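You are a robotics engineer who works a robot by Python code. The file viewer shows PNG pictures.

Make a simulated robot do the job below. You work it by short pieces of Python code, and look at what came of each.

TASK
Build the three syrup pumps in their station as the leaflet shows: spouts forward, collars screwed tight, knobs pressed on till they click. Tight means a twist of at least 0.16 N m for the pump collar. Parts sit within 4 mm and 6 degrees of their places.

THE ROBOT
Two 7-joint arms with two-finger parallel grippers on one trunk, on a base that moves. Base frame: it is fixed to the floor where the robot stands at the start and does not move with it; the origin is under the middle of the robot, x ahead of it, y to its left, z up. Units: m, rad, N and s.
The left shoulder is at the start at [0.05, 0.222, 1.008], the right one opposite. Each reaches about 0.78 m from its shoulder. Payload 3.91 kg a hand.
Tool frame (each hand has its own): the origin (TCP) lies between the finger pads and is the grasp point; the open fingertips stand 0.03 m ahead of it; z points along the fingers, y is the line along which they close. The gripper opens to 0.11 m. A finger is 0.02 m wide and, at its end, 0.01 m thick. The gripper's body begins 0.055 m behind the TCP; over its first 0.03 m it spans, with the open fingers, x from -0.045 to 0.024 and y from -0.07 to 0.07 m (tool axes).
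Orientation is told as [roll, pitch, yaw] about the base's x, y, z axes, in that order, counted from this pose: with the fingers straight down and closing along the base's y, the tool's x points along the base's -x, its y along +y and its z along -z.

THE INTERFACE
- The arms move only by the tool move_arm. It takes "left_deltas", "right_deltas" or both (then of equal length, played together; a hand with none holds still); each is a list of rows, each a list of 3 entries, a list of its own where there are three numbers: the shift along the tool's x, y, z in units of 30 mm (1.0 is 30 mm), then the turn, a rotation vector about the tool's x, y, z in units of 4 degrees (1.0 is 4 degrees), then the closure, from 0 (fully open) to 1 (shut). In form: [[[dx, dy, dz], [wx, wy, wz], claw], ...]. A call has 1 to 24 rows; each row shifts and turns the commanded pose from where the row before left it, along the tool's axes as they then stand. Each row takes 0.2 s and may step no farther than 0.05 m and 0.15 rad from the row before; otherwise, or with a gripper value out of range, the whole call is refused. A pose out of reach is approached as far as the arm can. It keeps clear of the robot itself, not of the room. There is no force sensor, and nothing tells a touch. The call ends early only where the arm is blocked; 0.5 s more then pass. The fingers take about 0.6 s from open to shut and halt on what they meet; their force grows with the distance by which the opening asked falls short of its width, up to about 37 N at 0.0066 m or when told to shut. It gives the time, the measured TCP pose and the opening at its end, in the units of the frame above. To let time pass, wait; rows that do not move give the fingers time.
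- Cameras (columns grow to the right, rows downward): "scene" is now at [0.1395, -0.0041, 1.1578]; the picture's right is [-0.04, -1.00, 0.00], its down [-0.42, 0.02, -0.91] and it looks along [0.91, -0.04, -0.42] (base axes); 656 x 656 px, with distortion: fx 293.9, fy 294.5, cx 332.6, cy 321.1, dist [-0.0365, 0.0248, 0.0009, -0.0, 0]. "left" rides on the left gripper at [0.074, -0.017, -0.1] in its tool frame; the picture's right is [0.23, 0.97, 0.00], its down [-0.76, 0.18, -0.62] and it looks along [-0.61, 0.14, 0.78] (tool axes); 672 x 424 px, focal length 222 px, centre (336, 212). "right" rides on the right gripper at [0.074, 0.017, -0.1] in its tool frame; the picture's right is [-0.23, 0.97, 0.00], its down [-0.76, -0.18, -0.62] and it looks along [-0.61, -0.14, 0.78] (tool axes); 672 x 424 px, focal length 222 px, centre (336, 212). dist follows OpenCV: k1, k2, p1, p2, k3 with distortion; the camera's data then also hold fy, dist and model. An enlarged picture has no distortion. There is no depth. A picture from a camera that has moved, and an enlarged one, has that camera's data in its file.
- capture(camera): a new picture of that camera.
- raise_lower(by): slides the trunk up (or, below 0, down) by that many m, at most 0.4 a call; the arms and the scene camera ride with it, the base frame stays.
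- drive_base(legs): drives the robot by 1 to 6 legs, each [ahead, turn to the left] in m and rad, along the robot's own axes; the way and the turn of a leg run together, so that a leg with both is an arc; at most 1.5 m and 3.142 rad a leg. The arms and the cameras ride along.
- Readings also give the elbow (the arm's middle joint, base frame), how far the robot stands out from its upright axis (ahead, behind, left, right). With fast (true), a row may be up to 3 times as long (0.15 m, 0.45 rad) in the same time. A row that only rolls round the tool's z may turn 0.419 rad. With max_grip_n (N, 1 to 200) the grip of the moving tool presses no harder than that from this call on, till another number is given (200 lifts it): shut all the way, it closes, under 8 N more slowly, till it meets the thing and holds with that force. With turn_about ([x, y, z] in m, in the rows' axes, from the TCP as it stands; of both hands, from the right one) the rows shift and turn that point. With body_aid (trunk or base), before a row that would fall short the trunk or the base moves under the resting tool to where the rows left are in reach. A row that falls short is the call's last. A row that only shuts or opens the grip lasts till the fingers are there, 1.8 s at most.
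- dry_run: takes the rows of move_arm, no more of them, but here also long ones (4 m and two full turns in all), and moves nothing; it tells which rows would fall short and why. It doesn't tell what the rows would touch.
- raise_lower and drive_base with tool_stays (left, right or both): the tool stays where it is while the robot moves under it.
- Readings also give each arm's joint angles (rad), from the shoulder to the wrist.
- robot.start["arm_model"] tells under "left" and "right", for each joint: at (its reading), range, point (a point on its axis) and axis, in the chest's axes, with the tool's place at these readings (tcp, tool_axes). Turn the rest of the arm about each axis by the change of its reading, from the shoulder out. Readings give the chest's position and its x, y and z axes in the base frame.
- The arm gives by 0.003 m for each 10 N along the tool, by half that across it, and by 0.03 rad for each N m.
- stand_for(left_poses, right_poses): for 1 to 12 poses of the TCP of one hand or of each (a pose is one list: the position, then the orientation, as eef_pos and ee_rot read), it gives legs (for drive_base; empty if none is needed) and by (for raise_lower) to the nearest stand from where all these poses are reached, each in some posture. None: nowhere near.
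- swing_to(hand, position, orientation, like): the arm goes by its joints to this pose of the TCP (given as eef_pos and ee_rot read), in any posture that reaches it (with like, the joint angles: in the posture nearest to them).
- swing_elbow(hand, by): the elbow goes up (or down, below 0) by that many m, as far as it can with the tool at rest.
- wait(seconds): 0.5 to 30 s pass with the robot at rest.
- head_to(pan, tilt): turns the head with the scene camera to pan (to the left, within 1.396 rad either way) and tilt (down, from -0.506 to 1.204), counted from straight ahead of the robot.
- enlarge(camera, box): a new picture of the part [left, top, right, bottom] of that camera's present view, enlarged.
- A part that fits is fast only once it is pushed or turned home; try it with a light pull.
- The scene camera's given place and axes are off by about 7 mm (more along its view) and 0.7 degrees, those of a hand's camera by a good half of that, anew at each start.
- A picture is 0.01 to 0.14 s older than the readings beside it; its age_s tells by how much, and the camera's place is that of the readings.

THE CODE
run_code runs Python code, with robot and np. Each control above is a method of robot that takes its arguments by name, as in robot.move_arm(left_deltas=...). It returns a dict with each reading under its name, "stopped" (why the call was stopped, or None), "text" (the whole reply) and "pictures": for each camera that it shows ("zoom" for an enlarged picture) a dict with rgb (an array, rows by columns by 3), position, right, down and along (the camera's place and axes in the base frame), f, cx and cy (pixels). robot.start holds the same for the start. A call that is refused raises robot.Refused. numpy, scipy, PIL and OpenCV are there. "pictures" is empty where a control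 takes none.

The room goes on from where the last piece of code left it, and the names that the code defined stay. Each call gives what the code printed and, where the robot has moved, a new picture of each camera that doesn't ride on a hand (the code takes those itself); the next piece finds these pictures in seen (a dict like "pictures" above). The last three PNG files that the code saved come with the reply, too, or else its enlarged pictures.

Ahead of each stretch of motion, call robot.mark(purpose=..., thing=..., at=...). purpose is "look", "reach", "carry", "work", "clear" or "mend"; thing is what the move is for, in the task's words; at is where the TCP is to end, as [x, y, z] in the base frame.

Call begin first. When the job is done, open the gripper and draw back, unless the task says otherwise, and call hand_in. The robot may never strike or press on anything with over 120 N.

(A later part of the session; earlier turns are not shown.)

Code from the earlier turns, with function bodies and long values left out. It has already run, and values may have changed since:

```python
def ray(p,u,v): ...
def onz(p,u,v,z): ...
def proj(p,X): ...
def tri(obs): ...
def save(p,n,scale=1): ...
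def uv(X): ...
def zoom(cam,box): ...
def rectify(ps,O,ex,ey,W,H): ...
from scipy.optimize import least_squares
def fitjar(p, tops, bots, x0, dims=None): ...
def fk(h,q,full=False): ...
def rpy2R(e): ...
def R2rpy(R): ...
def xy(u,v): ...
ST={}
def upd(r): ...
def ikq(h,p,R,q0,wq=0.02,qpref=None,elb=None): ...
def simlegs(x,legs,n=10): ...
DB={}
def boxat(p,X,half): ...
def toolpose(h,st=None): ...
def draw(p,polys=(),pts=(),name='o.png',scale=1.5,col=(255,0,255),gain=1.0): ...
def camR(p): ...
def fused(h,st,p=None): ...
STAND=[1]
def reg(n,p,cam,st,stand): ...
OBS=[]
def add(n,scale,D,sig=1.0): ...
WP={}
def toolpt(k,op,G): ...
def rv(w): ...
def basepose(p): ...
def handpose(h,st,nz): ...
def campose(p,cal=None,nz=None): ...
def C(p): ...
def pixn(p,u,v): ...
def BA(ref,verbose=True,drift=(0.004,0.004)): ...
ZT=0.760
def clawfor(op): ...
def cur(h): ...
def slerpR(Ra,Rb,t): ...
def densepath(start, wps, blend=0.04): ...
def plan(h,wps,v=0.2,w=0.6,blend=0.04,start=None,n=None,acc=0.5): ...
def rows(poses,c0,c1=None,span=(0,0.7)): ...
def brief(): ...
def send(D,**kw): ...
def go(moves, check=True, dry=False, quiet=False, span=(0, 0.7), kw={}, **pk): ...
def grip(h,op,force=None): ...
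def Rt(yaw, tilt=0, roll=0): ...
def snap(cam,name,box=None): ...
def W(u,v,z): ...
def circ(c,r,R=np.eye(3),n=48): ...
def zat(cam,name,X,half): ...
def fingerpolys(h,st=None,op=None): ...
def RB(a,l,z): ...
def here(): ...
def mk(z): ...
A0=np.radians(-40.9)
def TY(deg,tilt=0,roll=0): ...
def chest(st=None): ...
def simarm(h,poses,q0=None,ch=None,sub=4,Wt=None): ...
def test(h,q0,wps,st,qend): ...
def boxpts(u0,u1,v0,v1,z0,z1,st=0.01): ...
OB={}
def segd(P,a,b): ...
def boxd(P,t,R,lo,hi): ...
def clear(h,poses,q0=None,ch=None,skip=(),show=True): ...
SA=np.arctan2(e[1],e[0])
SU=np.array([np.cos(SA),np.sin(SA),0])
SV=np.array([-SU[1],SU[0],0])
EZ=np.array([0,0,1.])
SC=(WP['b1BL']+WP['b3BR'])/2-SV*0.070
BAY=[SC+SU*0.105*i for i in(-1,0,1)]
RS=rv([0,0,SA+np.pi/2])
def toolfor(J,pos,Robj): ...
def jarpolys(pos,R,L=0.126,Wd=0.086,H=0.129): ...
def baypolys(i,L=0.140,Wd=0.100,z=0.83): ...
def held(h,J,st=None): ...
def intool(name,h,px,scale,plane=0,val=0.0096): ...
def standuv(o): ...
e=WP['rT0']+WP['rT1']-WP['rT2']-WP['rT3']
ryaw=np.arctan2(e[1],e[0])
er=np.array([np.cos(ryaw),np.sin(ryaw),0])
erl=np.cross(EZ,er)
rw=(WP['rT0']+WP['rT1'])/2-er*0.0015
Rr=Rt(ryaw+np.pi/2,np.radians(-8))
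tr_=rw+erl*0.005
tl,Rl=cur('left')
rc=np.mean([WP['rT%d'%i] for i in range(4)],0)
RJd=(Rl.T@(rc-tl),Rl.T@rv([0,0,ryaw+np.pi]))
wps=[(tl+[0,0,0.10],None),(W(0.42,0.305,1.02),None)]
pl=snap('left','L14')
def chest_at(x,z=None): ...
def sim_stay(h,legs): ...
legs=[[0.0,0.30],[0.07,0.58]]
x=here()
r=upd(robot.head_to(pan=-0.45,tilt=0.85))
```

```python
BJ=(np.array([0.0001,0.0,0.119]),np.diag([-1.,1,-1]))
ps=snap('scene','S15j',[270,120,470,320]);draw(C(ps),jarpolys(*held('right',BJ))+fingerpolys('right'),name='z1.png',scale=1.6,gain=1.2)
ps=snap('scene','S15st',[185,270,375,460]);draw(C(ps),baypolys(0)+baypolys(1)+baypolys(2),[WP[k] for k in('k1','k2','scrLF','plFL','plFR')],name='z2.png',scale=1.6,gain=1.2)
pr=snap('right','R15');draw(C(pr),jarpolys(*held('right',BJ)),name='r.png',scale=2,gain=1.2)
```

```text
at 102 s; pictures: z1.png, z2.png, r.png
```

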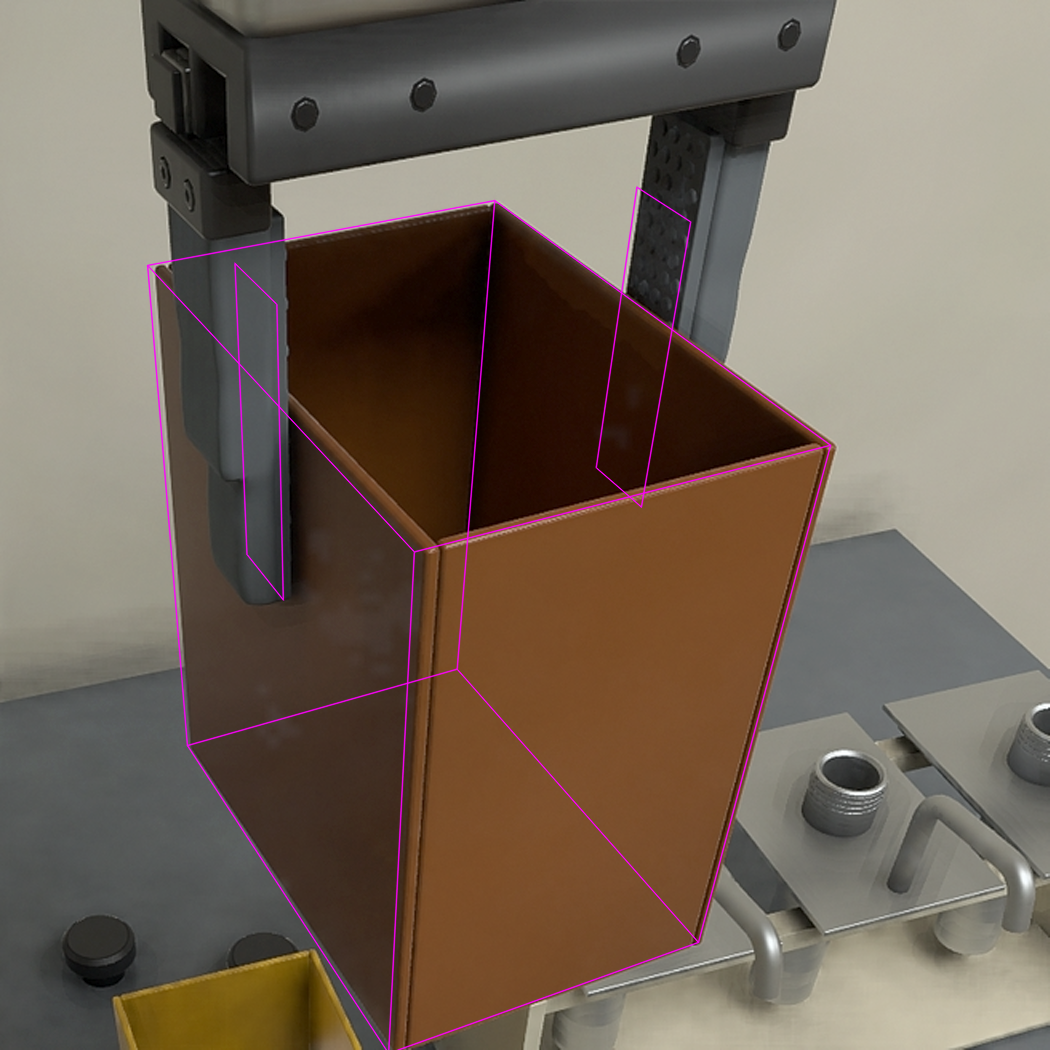

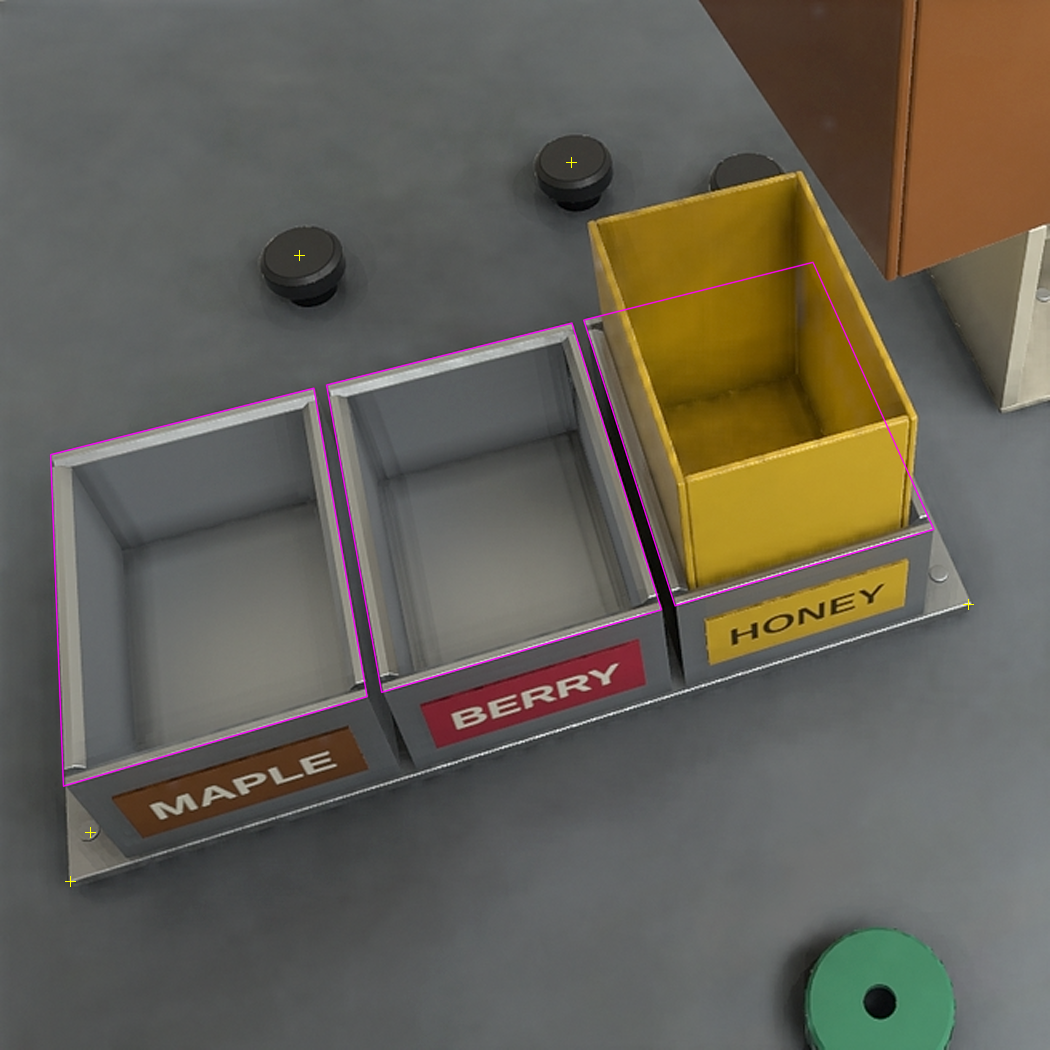

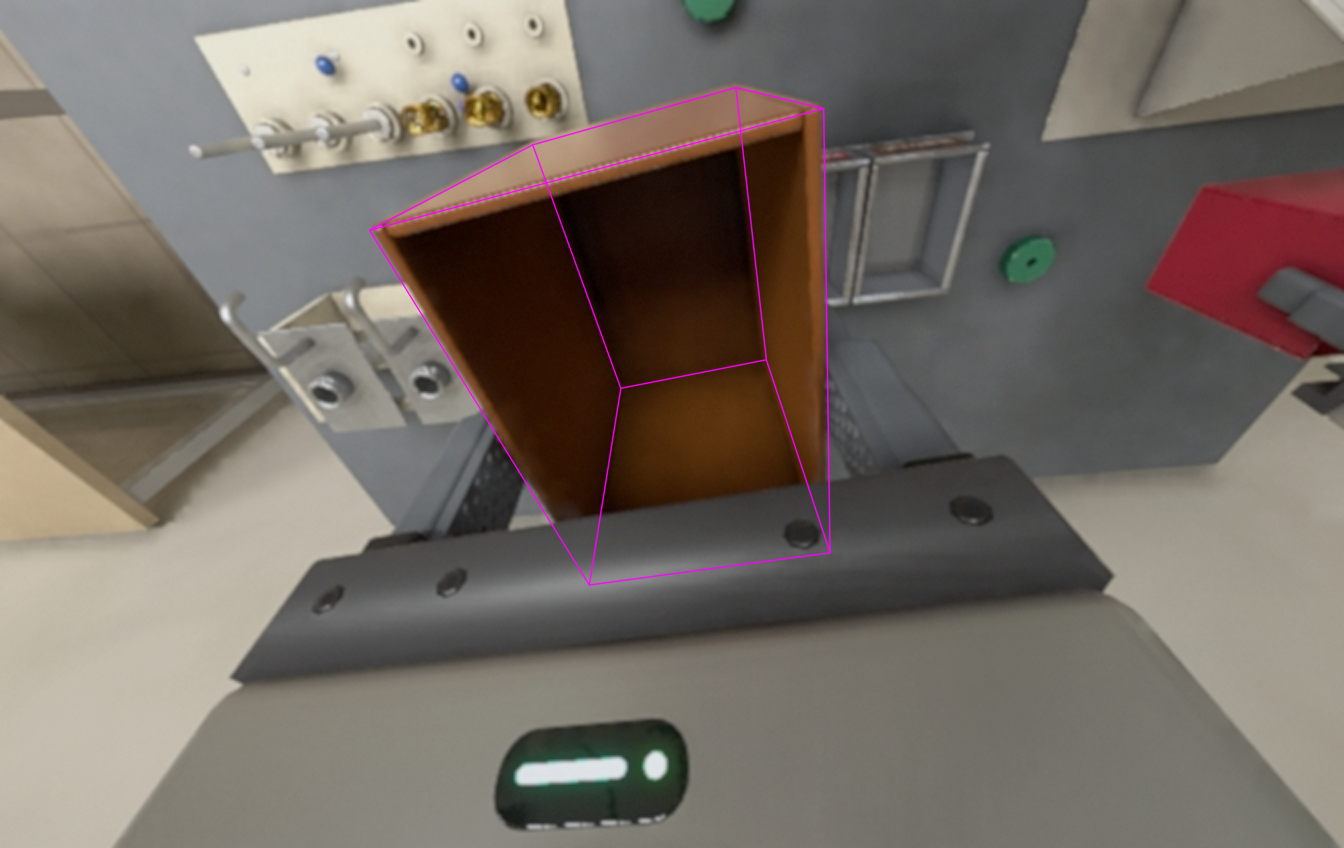

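```python
add('S15j',1.6,{'right:so+':(305,113),'right:si+':(423,94),'right:si-':(688,50),'right:so-':(790,34),'n2':(851,770),'l2BL':(749,732) if 0 else (750,733),'l3BL':(883,705),'l2FL':(822,934),'k2':(98,936)})
OBS[:]=[o for o in OBS if not(o[0]=='S15j' and o[1]=='l2BL')]
add('S15st',1.6,dict(b1BL=(51,456),b1BR=(315,389),b1FL=(64,785),b1FR=(367,695),b2BL=(328,385),b2BR=(572,324),b2FL=(382,691),b2FR=(661,610),b3BL=(585,321),b3FL=(676,604),b3FR=(932,528),plFL=(70,881),plFR=(969,604),scrLF=(90,832),scrRF=(938,573),k1=(301,252),k2=(573,159),rackFL=(1001,412)))
for n,p in DB.items(): p['stand0']=p['stand']
sd=BA(3,drift=(0.0015,0.001))
def refit_station():
    global SA,SU,SV,SC,BAY,RS
    mdl={};
    for i in range(3):
        for nm,(a,b) in dict(BL=(-1,1),BR=(1,1),FL=(-1,-1),FR=(1,-1)).items(): mdl['b%d%s'%(i+1,nm)]=np.array([(i-1)*0.105+a*0.05,b*0.07])
    ks=[k for k in mdl if k in WP]
    so=least_squares(lambda x:np.concatenate([(rv([0,0,x[2]])[:2,:2]@mdl[k]+x[:2]-WP[k][:2]) for k in ks]),[SC[0],SC[1],SA])
    SA=so.x[2];SU=np.array([np.cos(SA),np.sin(SA),0]);SV=np.cross(EZ,SU);SC=np.array([*so.x[:2],0]);BAY=[SC+SU*0.105*i for i in(-1,0,1)];RS=rv([0,0,SA+np.pi/2])
    print('station',uv(SC),np.degrees(SA-A0),np.abs(so.fun).max(),np.mean([WP[k][2] for k in ks]))
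refit_station()
del OB['red'];OB['lefthand']=boxpts(0.29,0.50,0.22,0.39,0.89,1.27)
tb,Rb=toolfor(BJ,BAY[0]+EZ*0.842,RS)
wps=[(tb+[0,0,0.09],Rb),(tb,Rb)]
clear('right',plan('right',wps,blend=0.06)+plan('right',[(tb-EZ*0.076,Rb)],start=(tb,Rb))[1:])
r=go({'right':(wps,None)},blend=0.06)
pr=snap('right','R16');ps=zat('scene','S16',BAY[0]+EZ*0.86,70)
po=jarpolys(*held('right',BJ))+baypolys(0);print(uv(held('right',BJ)[0]),uv(BAY[0]))
draw(C(pr),po,name='r.png',scale=2,gain=1.2);draw(C(ps),po,name='z1.png',scale=1.6,gain=1.2)
```

```text
rms 0.7382587586315124 worst [(('L6b', 'left:tip-+'), np.float64(3.4)), (('S3f', 'left:tip-+'), np.float64(2.4)), (('L3f', 'k2'), np.float64(2.2)), (('L8b', 'k1'), np.float64(2.0)), (('Z5', 'rT3'), np.float64(1.8))]
scene [ -5.961   -0.9379  -4.0971 -12.026    3.4326  -5.1888] +- [0.6756 0.8852 0.8538 1.4414 1.2807 1.162 ]
left [-1.4833 -1.7821  6.7812  7.8985 -4.1126 -4.2163] +- [0.1276 0.3661 0.5106 1.4081 1.0117 0.9685]
right [ 2.4691 -0.9326 -1.1448  1.5339  4.8037 -0.5277] +- [0.1806 0.3907 0.5201 1.7416 1.481  1.4254]
geo [  9.5967   1.0902  29.7639  23.4692  25.2335  45.966  -64.1956] drift {0: array([1.126 , 0.3186, 0.0871]), 1: array([-0.186 ,  0.6844, -0.3508]), 2: array([ 0.77  , -0.6217,  0.7728])}
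station [0.7174 0.2891 0.    ] -0.08751012805572388 0.006255094904973335 0.8350650833928573
right N 16 maxerr 0.0 q [ 1.36 -0.02 -1.81  1.04  1.5  -1.27  1.21] margin [1.06 0.38 0.76 0.6  0.94 0.18 1.69] elbow [0.862 0.174 1.162] {'leaflet': (0.078, 'cam', 15), 'lefthand': (0.037, 'body', 10)}
left [ 0.8922 -0.2837  1.0177] uv [0.4226 0.3082] rpy [-0.45  7.95 49.17] op 0.0022 elbow [0.295 0.075 1.224] q [1.55, 0.62, -1.609, 1.248, 1.646, -1.635, 0.518]
right [ 1.0234 -0.4226  0.9604] uv [0.6127 0.2892] rpy [-0.04 -0.2  49.22] op 0.0858 elbow [0.875 0.182 1.203] q [1.494, 0.026, -1.73, 1.169, 1.559, -1.393, 1.262]
t 104.4 chest [0.7848, -0.8436, 1.2276] stopped None
[0.613  0.2895 0.8412] [0.6124 0.2892 0.    ]
at 104 s; pictures: scene, r.png, z1.png
```

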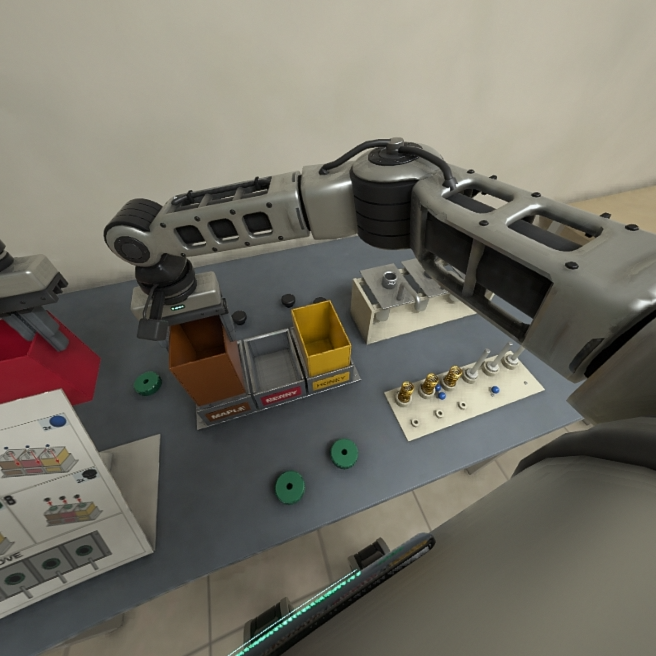

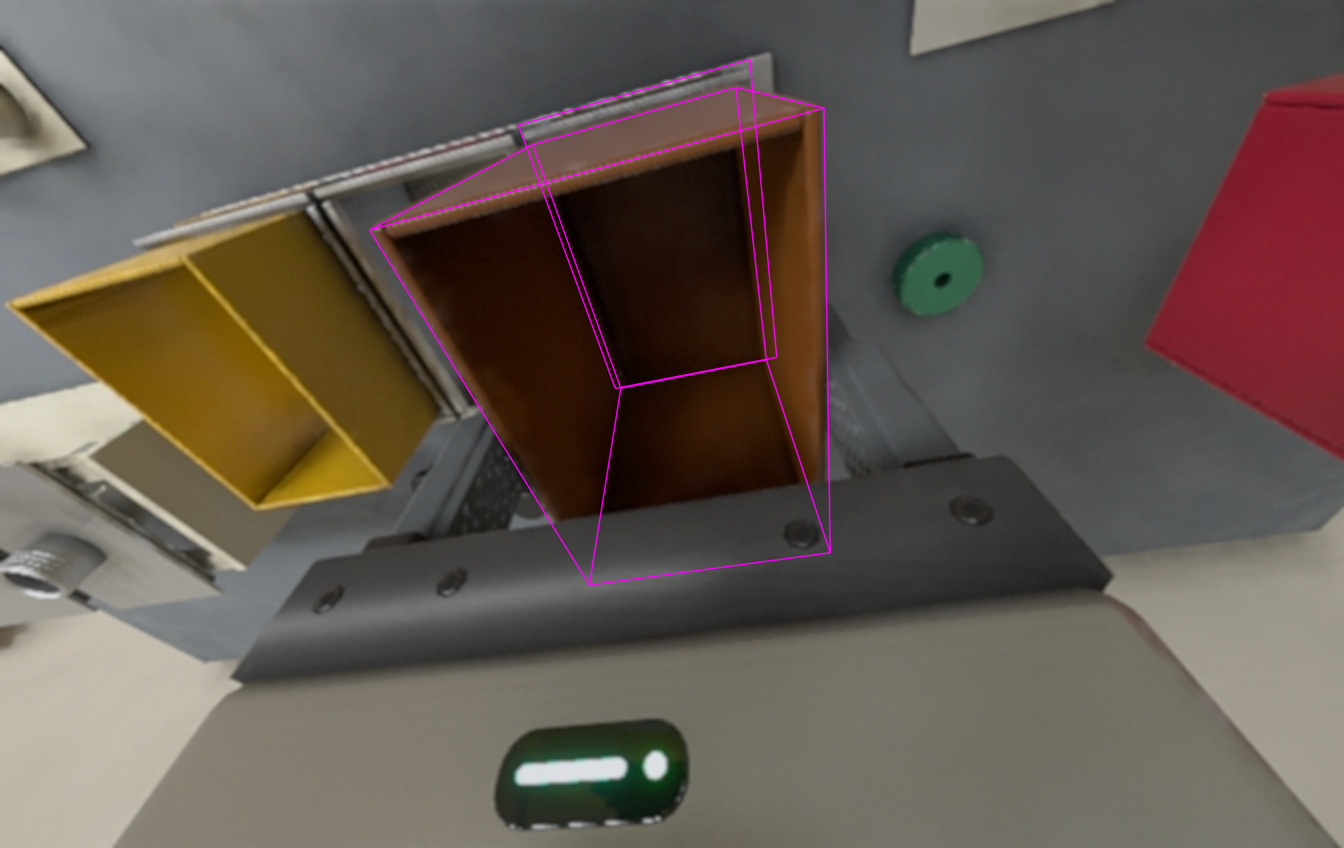

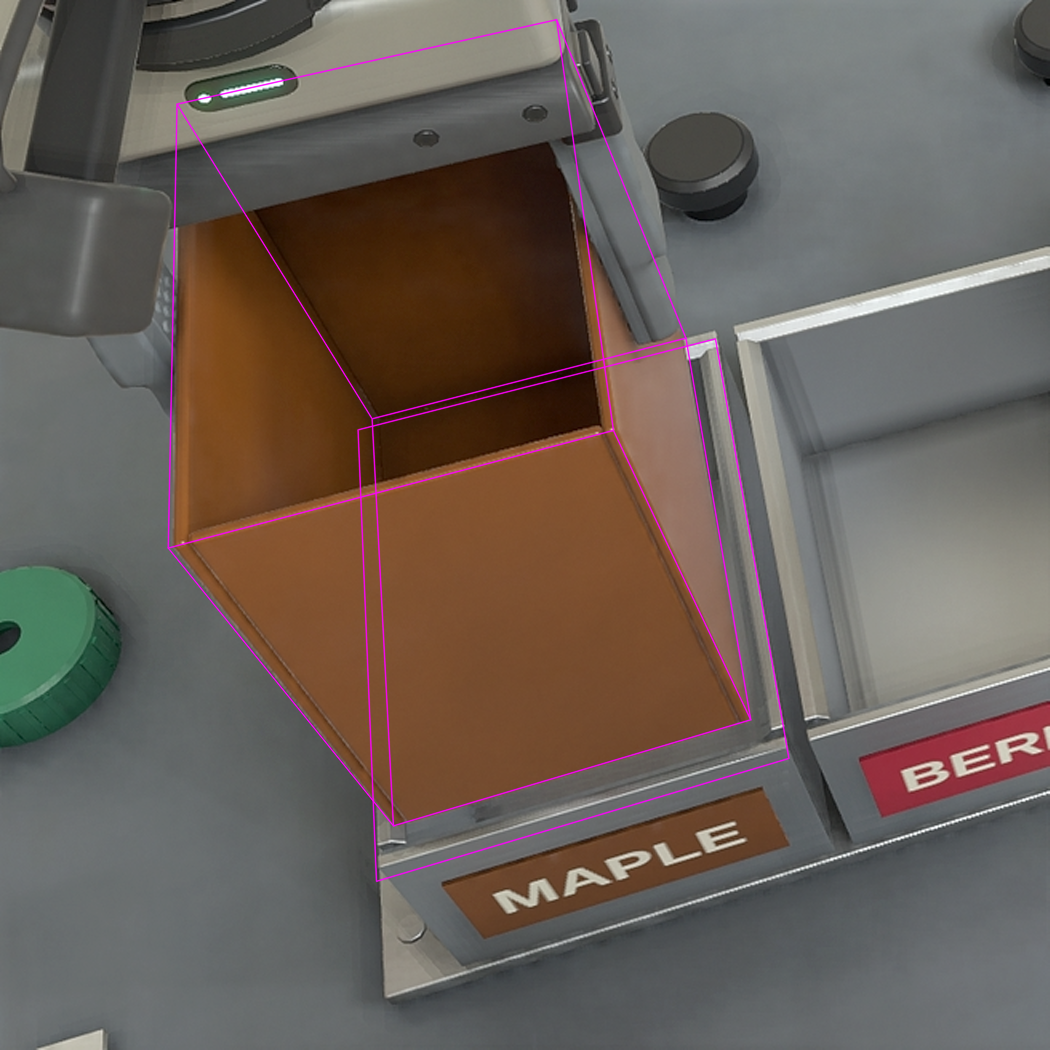

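```python
def fitmodel(names_fn,x0,pics=None):
    obs=[o for o in OBS if o[1] in names_fn(x0) and (pics is None or o[0] in pics)];cams={o[0]:C(o[0]) for o in obs}
    def res(x):
        M=names_fn(x);return np.concatenate([(proj(cams[o[0]],M[o[1]])[0]-o[2:4])/o[4] for o in obs])
    so=least_squares(res,x0,loss='soft_l1',x_scale=0.01);return so.x,np.sqrt((so.fun**2).mean())
def stm(x):
    return {'b%d%s'%(i+1,nm):np.array([x[0],x[1],x[3]])+rv([0,0,x[2]])@[(i-1)*x[4]+a*x[5],b*x[6],0] for i in range(3) for nm,(a,b) in dict(BL=(-1,1),BR=(1,1),FL=(-1,-1),FR=(1,-1)).items()}
x,e=fitmodel(stm,np.array([SC[0],SC[1],SA,0.83,0.105,0.05,0.07]));print(x,e)
SA=x[2];SU=np.array([np.cos(SA),np.sin(SA),0]);SV=np.cross(EZ,SU);SC=np.array([*x[:2],0]);BAY=[SC+SU*x[4]*i for i in(-1,0,1)];RS=rv([0,0,SA+np.pi/2])
print(uv(SC),np.degrees(SA-A0))
po=jarpolys(*held('right',BJ))[:1]+baypolys(0,z=x[3])
draw(C('S16'),po,name='z1.png',scale=1.6,gain=1.2)
```

```text
[ 1.1048 -0.4886 -0.7191  0.8295  0.105   0.0499  0.0692] 0.7580016973143925
[0.7174 0.2925 0.    ] -0.3018022952823797
at 104 s; pictures: z1.png
```

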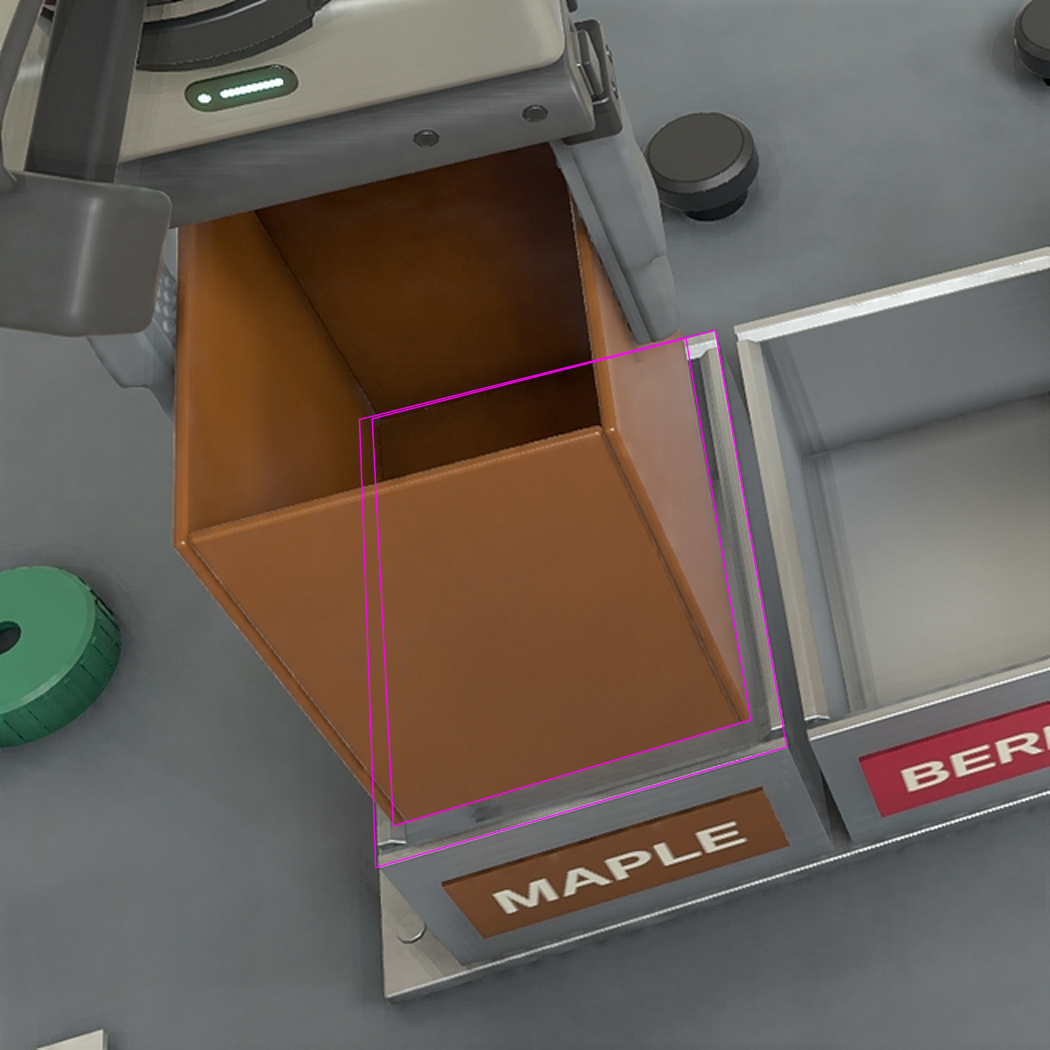

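```python
t_,R_=toolfor(BJ,BAY[0]+EZ*0.836,RS);t2,_=toolfor(BJ,BAY[0]+EZ*0.7655,RS)
r=go({'right':([(t_,R_),(t2,R_)],None)},v=0.05,blend=0.002)
print(uv(held('right',BJ)[0]))
ps=zat('scene','S17',BAY[0]+EZ*0.85,70)
draw(C(ps),jarpolys(BAY[0]+EZ*0.766,RS)[1:2]+baypolys(0),name='z1.png',scale=1.6,gain=1.2)
```

```text
left [ 0.892  -0.2836  1.0173] uv [0.4224 0.3082] rpy [-0.38  7.93 49.1 ] op 0.0022 elbow [0.295 0.078 1.223] q [1.545, 0.618, -1.613, 1.248, 1.642, -1.628, 0.517]
right [ 1.0258 -0.4202  0.8855] uv [0.6129 0.2925] rpy [ 0.16  0.28 48.69] op 0.0858 elbow [0.863 0.175 1.162] q [1.347, -0.03, -1.789, 1.011, 1.494, -1.276, 1.197]
t 106.9 chest [0.7841, -0.843, 1.2302] stopped None
[0.6126 0.2918 0.7665]
at 107 s; pictures: scene, z1.png
```

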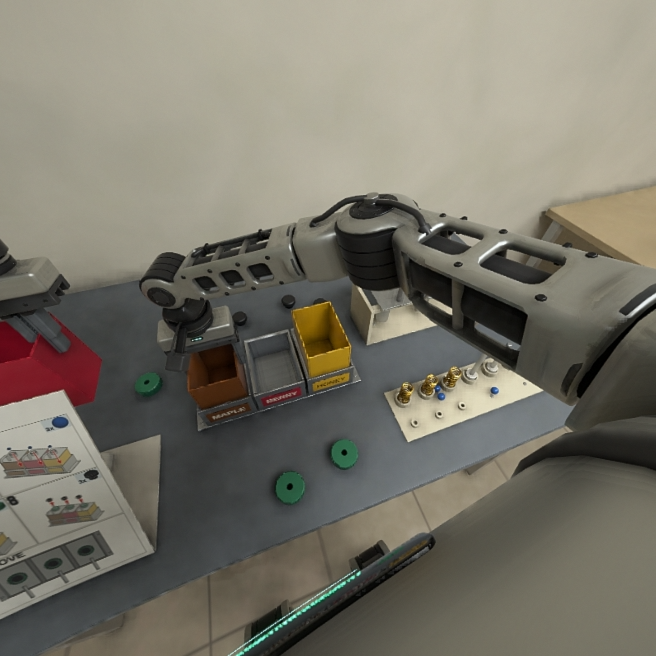

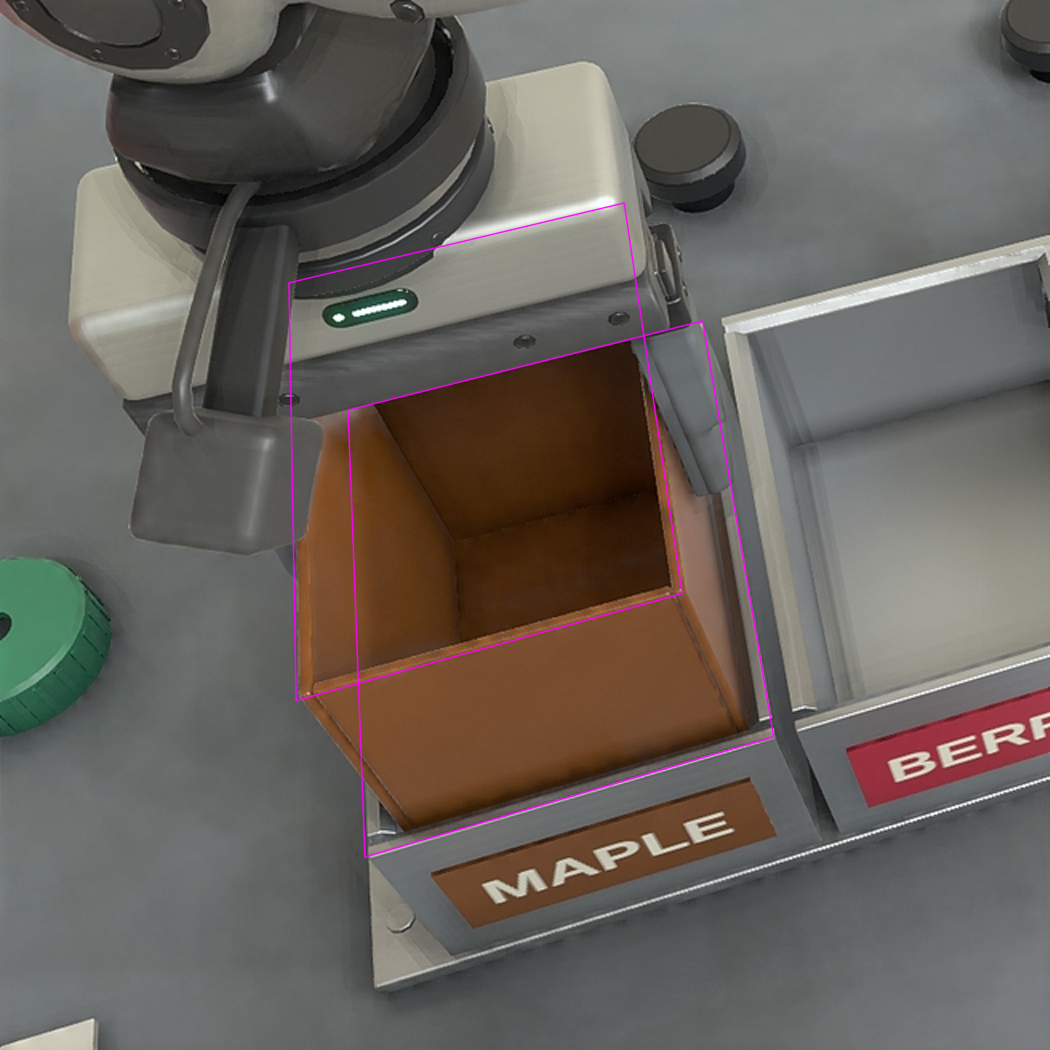

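```python
tr0,Rr0=cur('right')
robot.mark(purpose='clear',thing='brown jar',at=(tr0+[0,0,0.08]).tolist())
r=grip('right',0.102)
OB['brown']=boxpts(0.569,0.656,0.229,0.356,0.76,0.896)
OB['spouts']=np.concatenate([boxpts(u-0.006,u+0.006,0.235,0.32,0.92,0.952) for u in(1.007,1.117,1.226)])
RL=Rt(SA+np.pi/2,np.radians(6));n1=WP['n1'].copy()
pre=np.array([n1[0],n1[1],0.909])-RL[:,2]*0.018+EZ*0.07
wps=[(tr0+[0,0,0.10],None),(pre+[0,0,0.02],RL),(pre,RL)]
robot.mark(purpose='reach',thing='first pump lid',at=(pre-EZ*0.07).tolist())
clear('right',plan('right',wps,blend=0.05))
r=go({'right':(wps,0.06)},blend=0.05,span=(0.35,0.9))
del OB['lefthand']
tb,Rb=toolfor(RJd,BAY[1]+EZ*0.842,RS);print(uv(tb),np.degrees(R2rpy(Rb)))
tl,Rl=cur('left')
wl=[(W(0.52,0.30,1.045),slerpR(Rl,Rb,0.35)),(tb+[0,0,0.085],Rb),(tb,Rb)]
ps_=plan('left',wl,blend=0.03)
clear('left',ps_+plan('left',[(tb-EZ*0.076,Rb)],start=(tb,Rb))[1:])
for t,R in ps_: print(uv(t+R@RJd[0]).round(3),round(np.degrees(np.arctan2((R@RJd[1])[1,0],(R@RJd[1])[0,0])-A0)))
```

```text
right opening 0.1018
right N 16 maxerr 0.0 q [ 1.59  1.02 -1.74  1.48  1.53 -1.33  0.59] margin [1.35 0.38 0.78 0.92 1.28 0.58 1.75] elbow [1.144 0.089 1.229] {'leaflet': (0.079, 'cam', 2), 'lefthand': (0.038, 'body', 2), 'brown': (0.052, 'body', 1)}
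left [ 0.8923 -0.283   1.0175] uv [0.4222 0.3088] rpy [-0.41  7.93 49.09] op 0.0022 elbow [0.296 0.075 1.221] q [1.548, 0.618, -1.611, 1.248, 1.644, -1.632, 0.517]
right [ 1.3636 -0.6259  0.9966] uv [1.0029 0.3582] rpy [-0.23 -5.81 48.98] op 0.0598 elbow [1.141 0.093 1.232] q [1.602, 1.014, -1.758, 1.489, 1.541, -1.33, 0.597]
t 111.2 chest [0.7846, -0.8417, 1.2284] stopped None
[0.7231 0.2317 0.9619] [ -0.1358   7.999  -41.0348]
left N 22 maxerr 0.0 q [ 1.34 -0.09 -1.81  1.24  1.38 -1.42 -0.3 ] margin [1.35 0.31 0.75 1.08 1.22 0.31 2.5 ] elbow [0.493 0.13  1.157] {'leaflet': (0.075, 'elbow', 22), 'yellow': (0.038, 'body', 22), 'brown': (0.069, 'body', 22)}
[0.362 0.303 0.897] 180
[0.366 0.304 0.899] 178
[0.379 0.307 0.902] 174
[0.399 0.312 0.908] 168
[0.421 0.318 0.914] 161
[0.448 0.322 0.92 ] 154
[0.478 0.323 0.924] 148
[0.496 0.325 0.925] 141
[0.523 0.323 0.925] 134
[0.552 0.32  0.926] 127
[0.581 0.317 0.926] 120
[0.611 0.313 0.926] 114
[0.641 0.308 0.926] 107
[0.671 0.302 0.927] 100
[0.694 0.299 0.926] 93
[0.715 0.293 0.911] 90
[0.717 0.292 0.874] 90
[0.717 0.292 0.85 ] 90
[0.717 0.292 0.842] 90
at 111 s; pictures: scene
```

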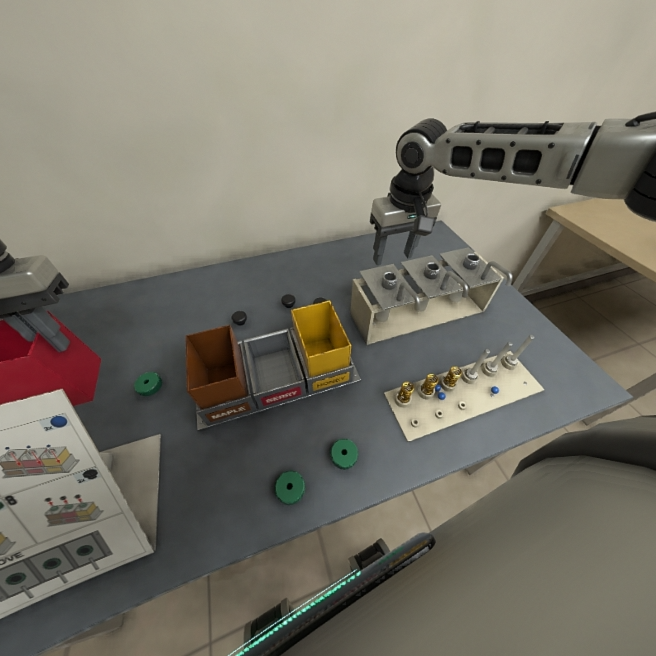

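```python
robot.mark(purpose='carry',thing='red jar',at=(tb-EZ*0.076).tolist())
wl=[(W(0.52,0.29,1.045),slerpR(Rl,Rb,0.4)),(tb+[0,0,0.09],Rb),(tb,Rb)]
r=go({'left':(wl,None)},blend=0.022,v=0.16)
pl=snap('left','L18');ps=zat('scene','S18',BAY[1]+EZ*0.87,70)
po=jarpolys(*held('left',RJd))+baypolys(1);print(uv(held('left',RJd)[0]),uv(BAY[1]))
draw(C(pl),po,name='l.png',scale=2,gain=1.2);draw(C(ps),po,name='z1.png',scale=1.6,gain=1.2)
```

```text
left [ 1.0675 -0.5398  0.9634] uv [0.7228 0.2294] rpy [ -0.04   8.2  -40.86] op 0.0022 elbow [0.48  0.136 1.194] q [1.47, -0.045, -1.703, 1.363, 1.461, -1.564, -0.26]
right [ 1.3633 -0.6264  0.9971] uv [1.003  0.3577] rpy [-0.12 -5.83 48.93] op 0.0598 elbow [1.141 0.093 1.232] q [1.618, 1.014, -1.773, 1.491, 1.55, -1.328, 0.599]
t 115.3 chest [0.7845, -0.843, 1.2271] stopped None
[0.717  0.2903 0.8436] [0.7174 0.2925 0.    ]
at 115 s; pictures: scene, l.png, z1.png
```

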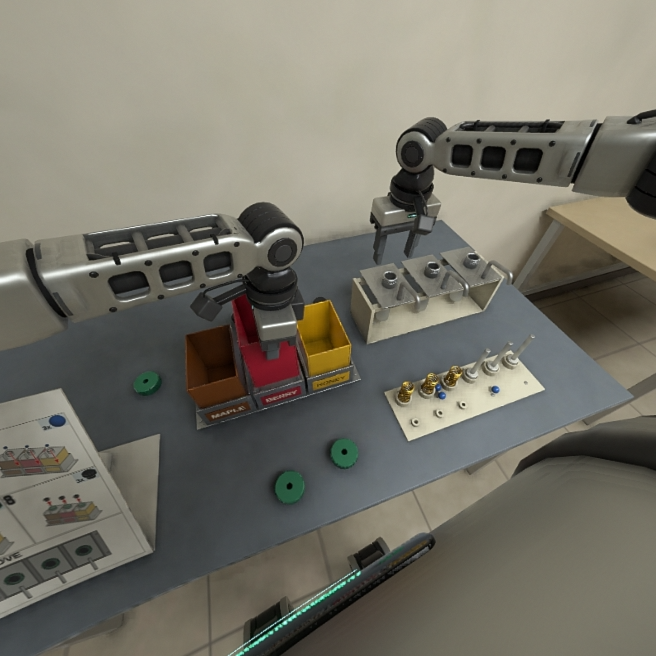

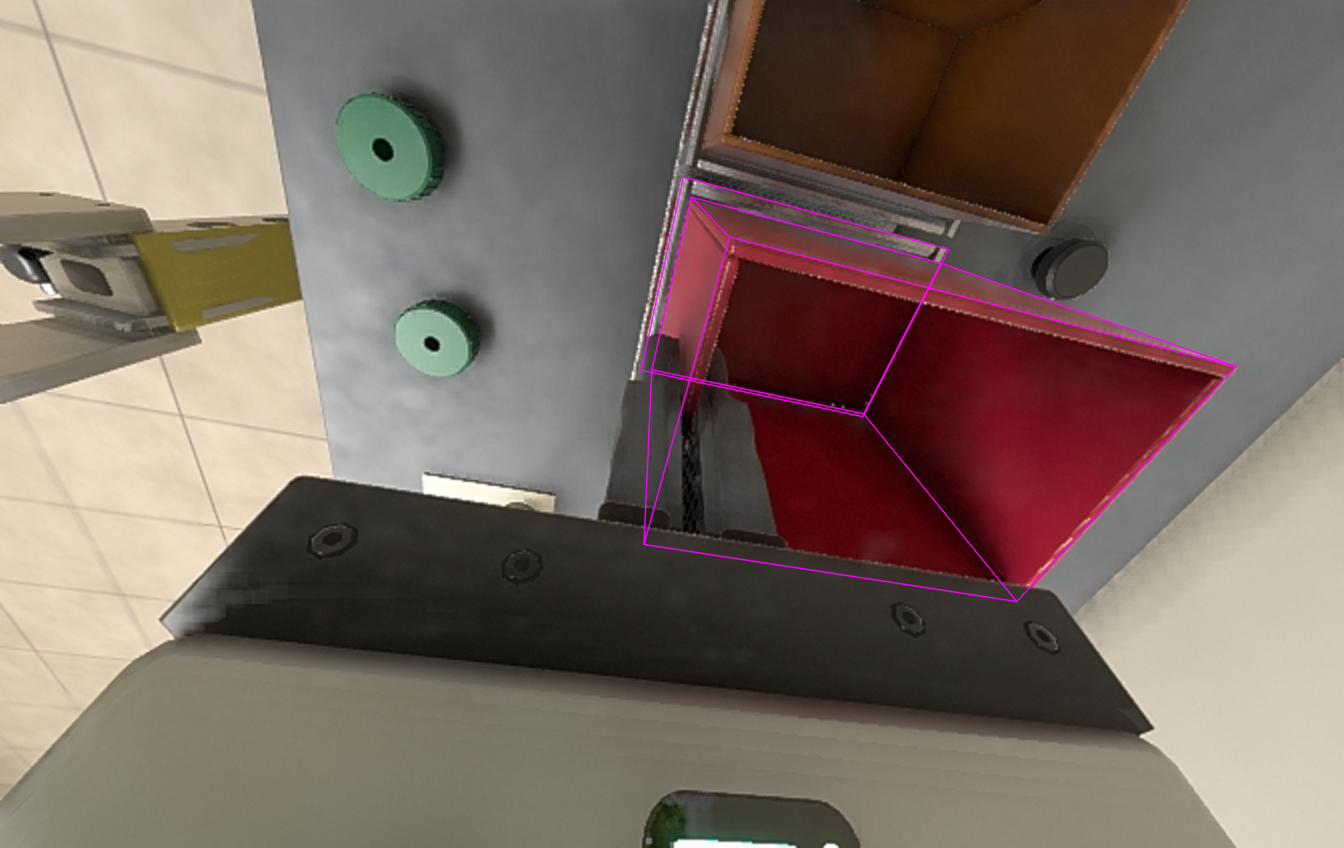

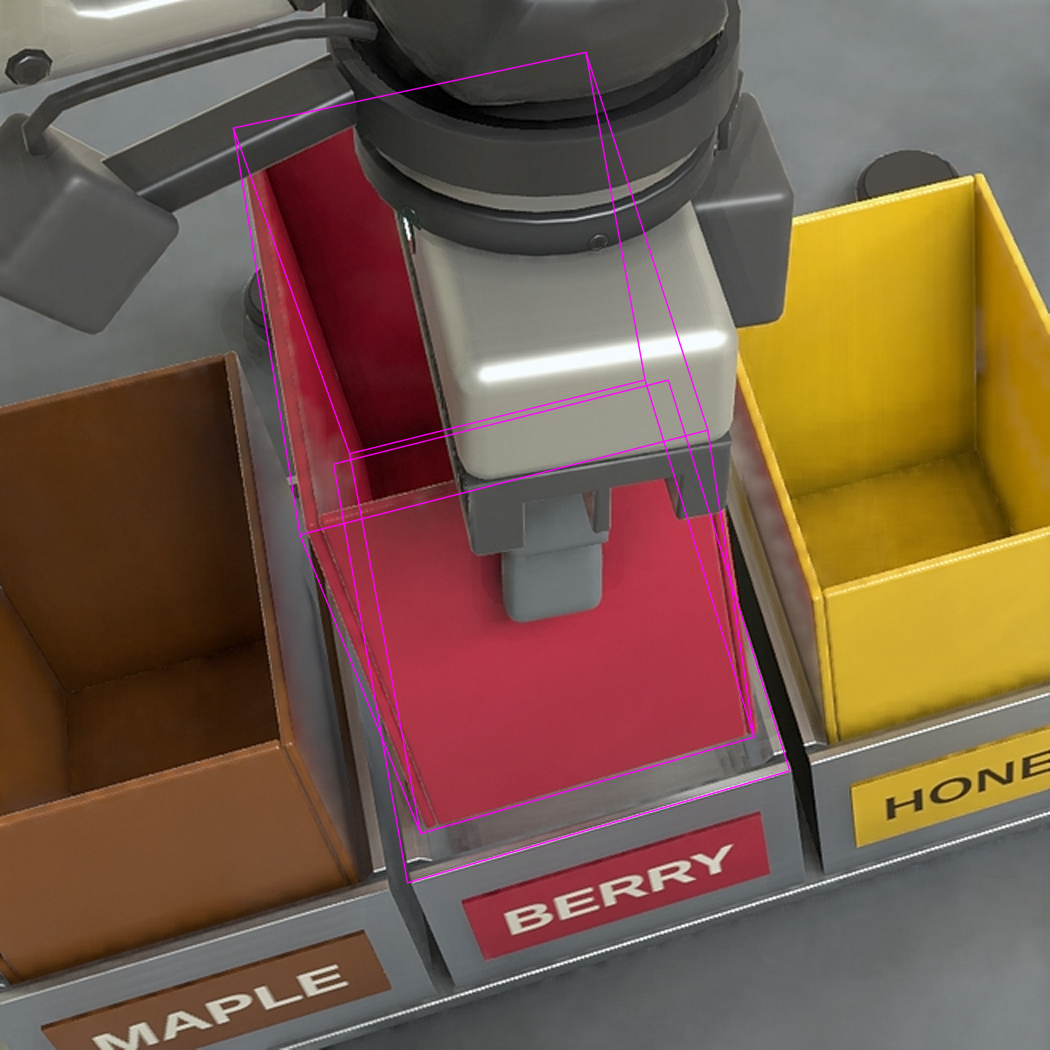

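```python
t_,R_=toolfor(RJd,BAY[1]-SV*0.0005+EZ*0.836,RS);t2,_=toolfor(RJd,BAY[1]-SV*0.0005+EZ*0.7652,RS)
r=go({'left':([(t_,R_),(t2,R_)],None)},v=0.05,blend=0.002)
pos=held('left',RJd)[0];print(uv(pos))
if pos[2]<0.769:
    tl,Rl=cur('left');park=(W(0.44,0.32,1.03),TY(0,35))
    robot.mark(purpose='clear',thing='red jar',at=park[0].tolist())
    r=grip('left',0.025)
    OB['red']=boxpts(0.674,0.761,0.229,0.356,0.76,0.896)
    wl=[(tl+[0,0,0.10],None),(W(0.56,0.31,1.03),TY(0,15)),park]
    clear('left',plan('left',wl,blend=0.05))
    r=go({'left':(wl,0.085)},blend=0.05,span=(0.4,0.9))
pl=snap('left','L19');ps=snap('scene','S19',[178,270,368,460])
po=sum([jarpolys(BAY[i]+EZ*0.766,RS,0.1255,0.085)[1:2] for i in range(3)],[])
draw(C(pl),po,name='l.png',scale=2,gain=1.2);draw(C(ps),po,name='z1.png',scale=1.6,gain=1.2)
pr=zat('right','R19',WP['n1'],140);draw(C(pr),[circ(WP['n1'],0.017)],[WP[k] for k in('l1BL','l1BR','l1FL','l2FL','l2BL')],name='r.png',scale=2,gain=1.2)
```

```text
left [ 1.0694 -0.5378  0.8854] uv [0.7229 0.2322] rpy [ -0.01   8.03 -41.07] op 0.0022 elbow [0.493 0.127 1.153] q [1.321, -0.087, -1.798, 1.23, 1.354, -1.433, -0.309]
right [ 1.3631 -0.626   0.9976] uv [1.0026 0.3578] rpy [-0.21 -5.88 48.96] op 0.0598 elbow [1.143 0.089 1.237] q [1.611, 1.012, -1.775, 1.489, 1.546, -1.319, 0.599]
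t 117.7 chest [0.7842, -0.8426, 1.2312] stopped None
[0.7172 0.2933 0.7657]
left opening 0.0244
left N 13 maxerr 0.0 q [ 1.32  0.76 -1.28  1.21  1.95 -1.43 -1.3 ] margin [1.47 0.32 0.78 1.03 0.92 0.42 1.7 ] elbow [0.265 0.039 1.179] {'leaflet': (0.056, 'body', 13), 'yellow': (0.044, 'body', 1), 'brown': (0.073, 'body', 1), 'red': (0.045, 'body', 1)}
left [ 0.9138 -0.2836  1.0298] uv [0.4389 0.3224] rpy [ -0.01 -35.26 -41.02] op 0.0849 elbow [0.267 0.045 1.179] q [1.319, 0.754, -1.279, 1.189, 1.95, -1.438, -1.311]
right [ 1.3633 -0.6258  0.9974] uv [1.0026 0.3581] rpy [-0.14 -5.82 48.95] op 0.0598 elbow [1.142 0.09  1.232] q [1.614, 1.014, -1.775, 1.491, 1.548, -1.323, 0.599]
t 121.3 chest [0.7845, -0.8414, 1.2298] stopped None
at 121 s; pictures: scene, l.png, z1.png, r.png
```

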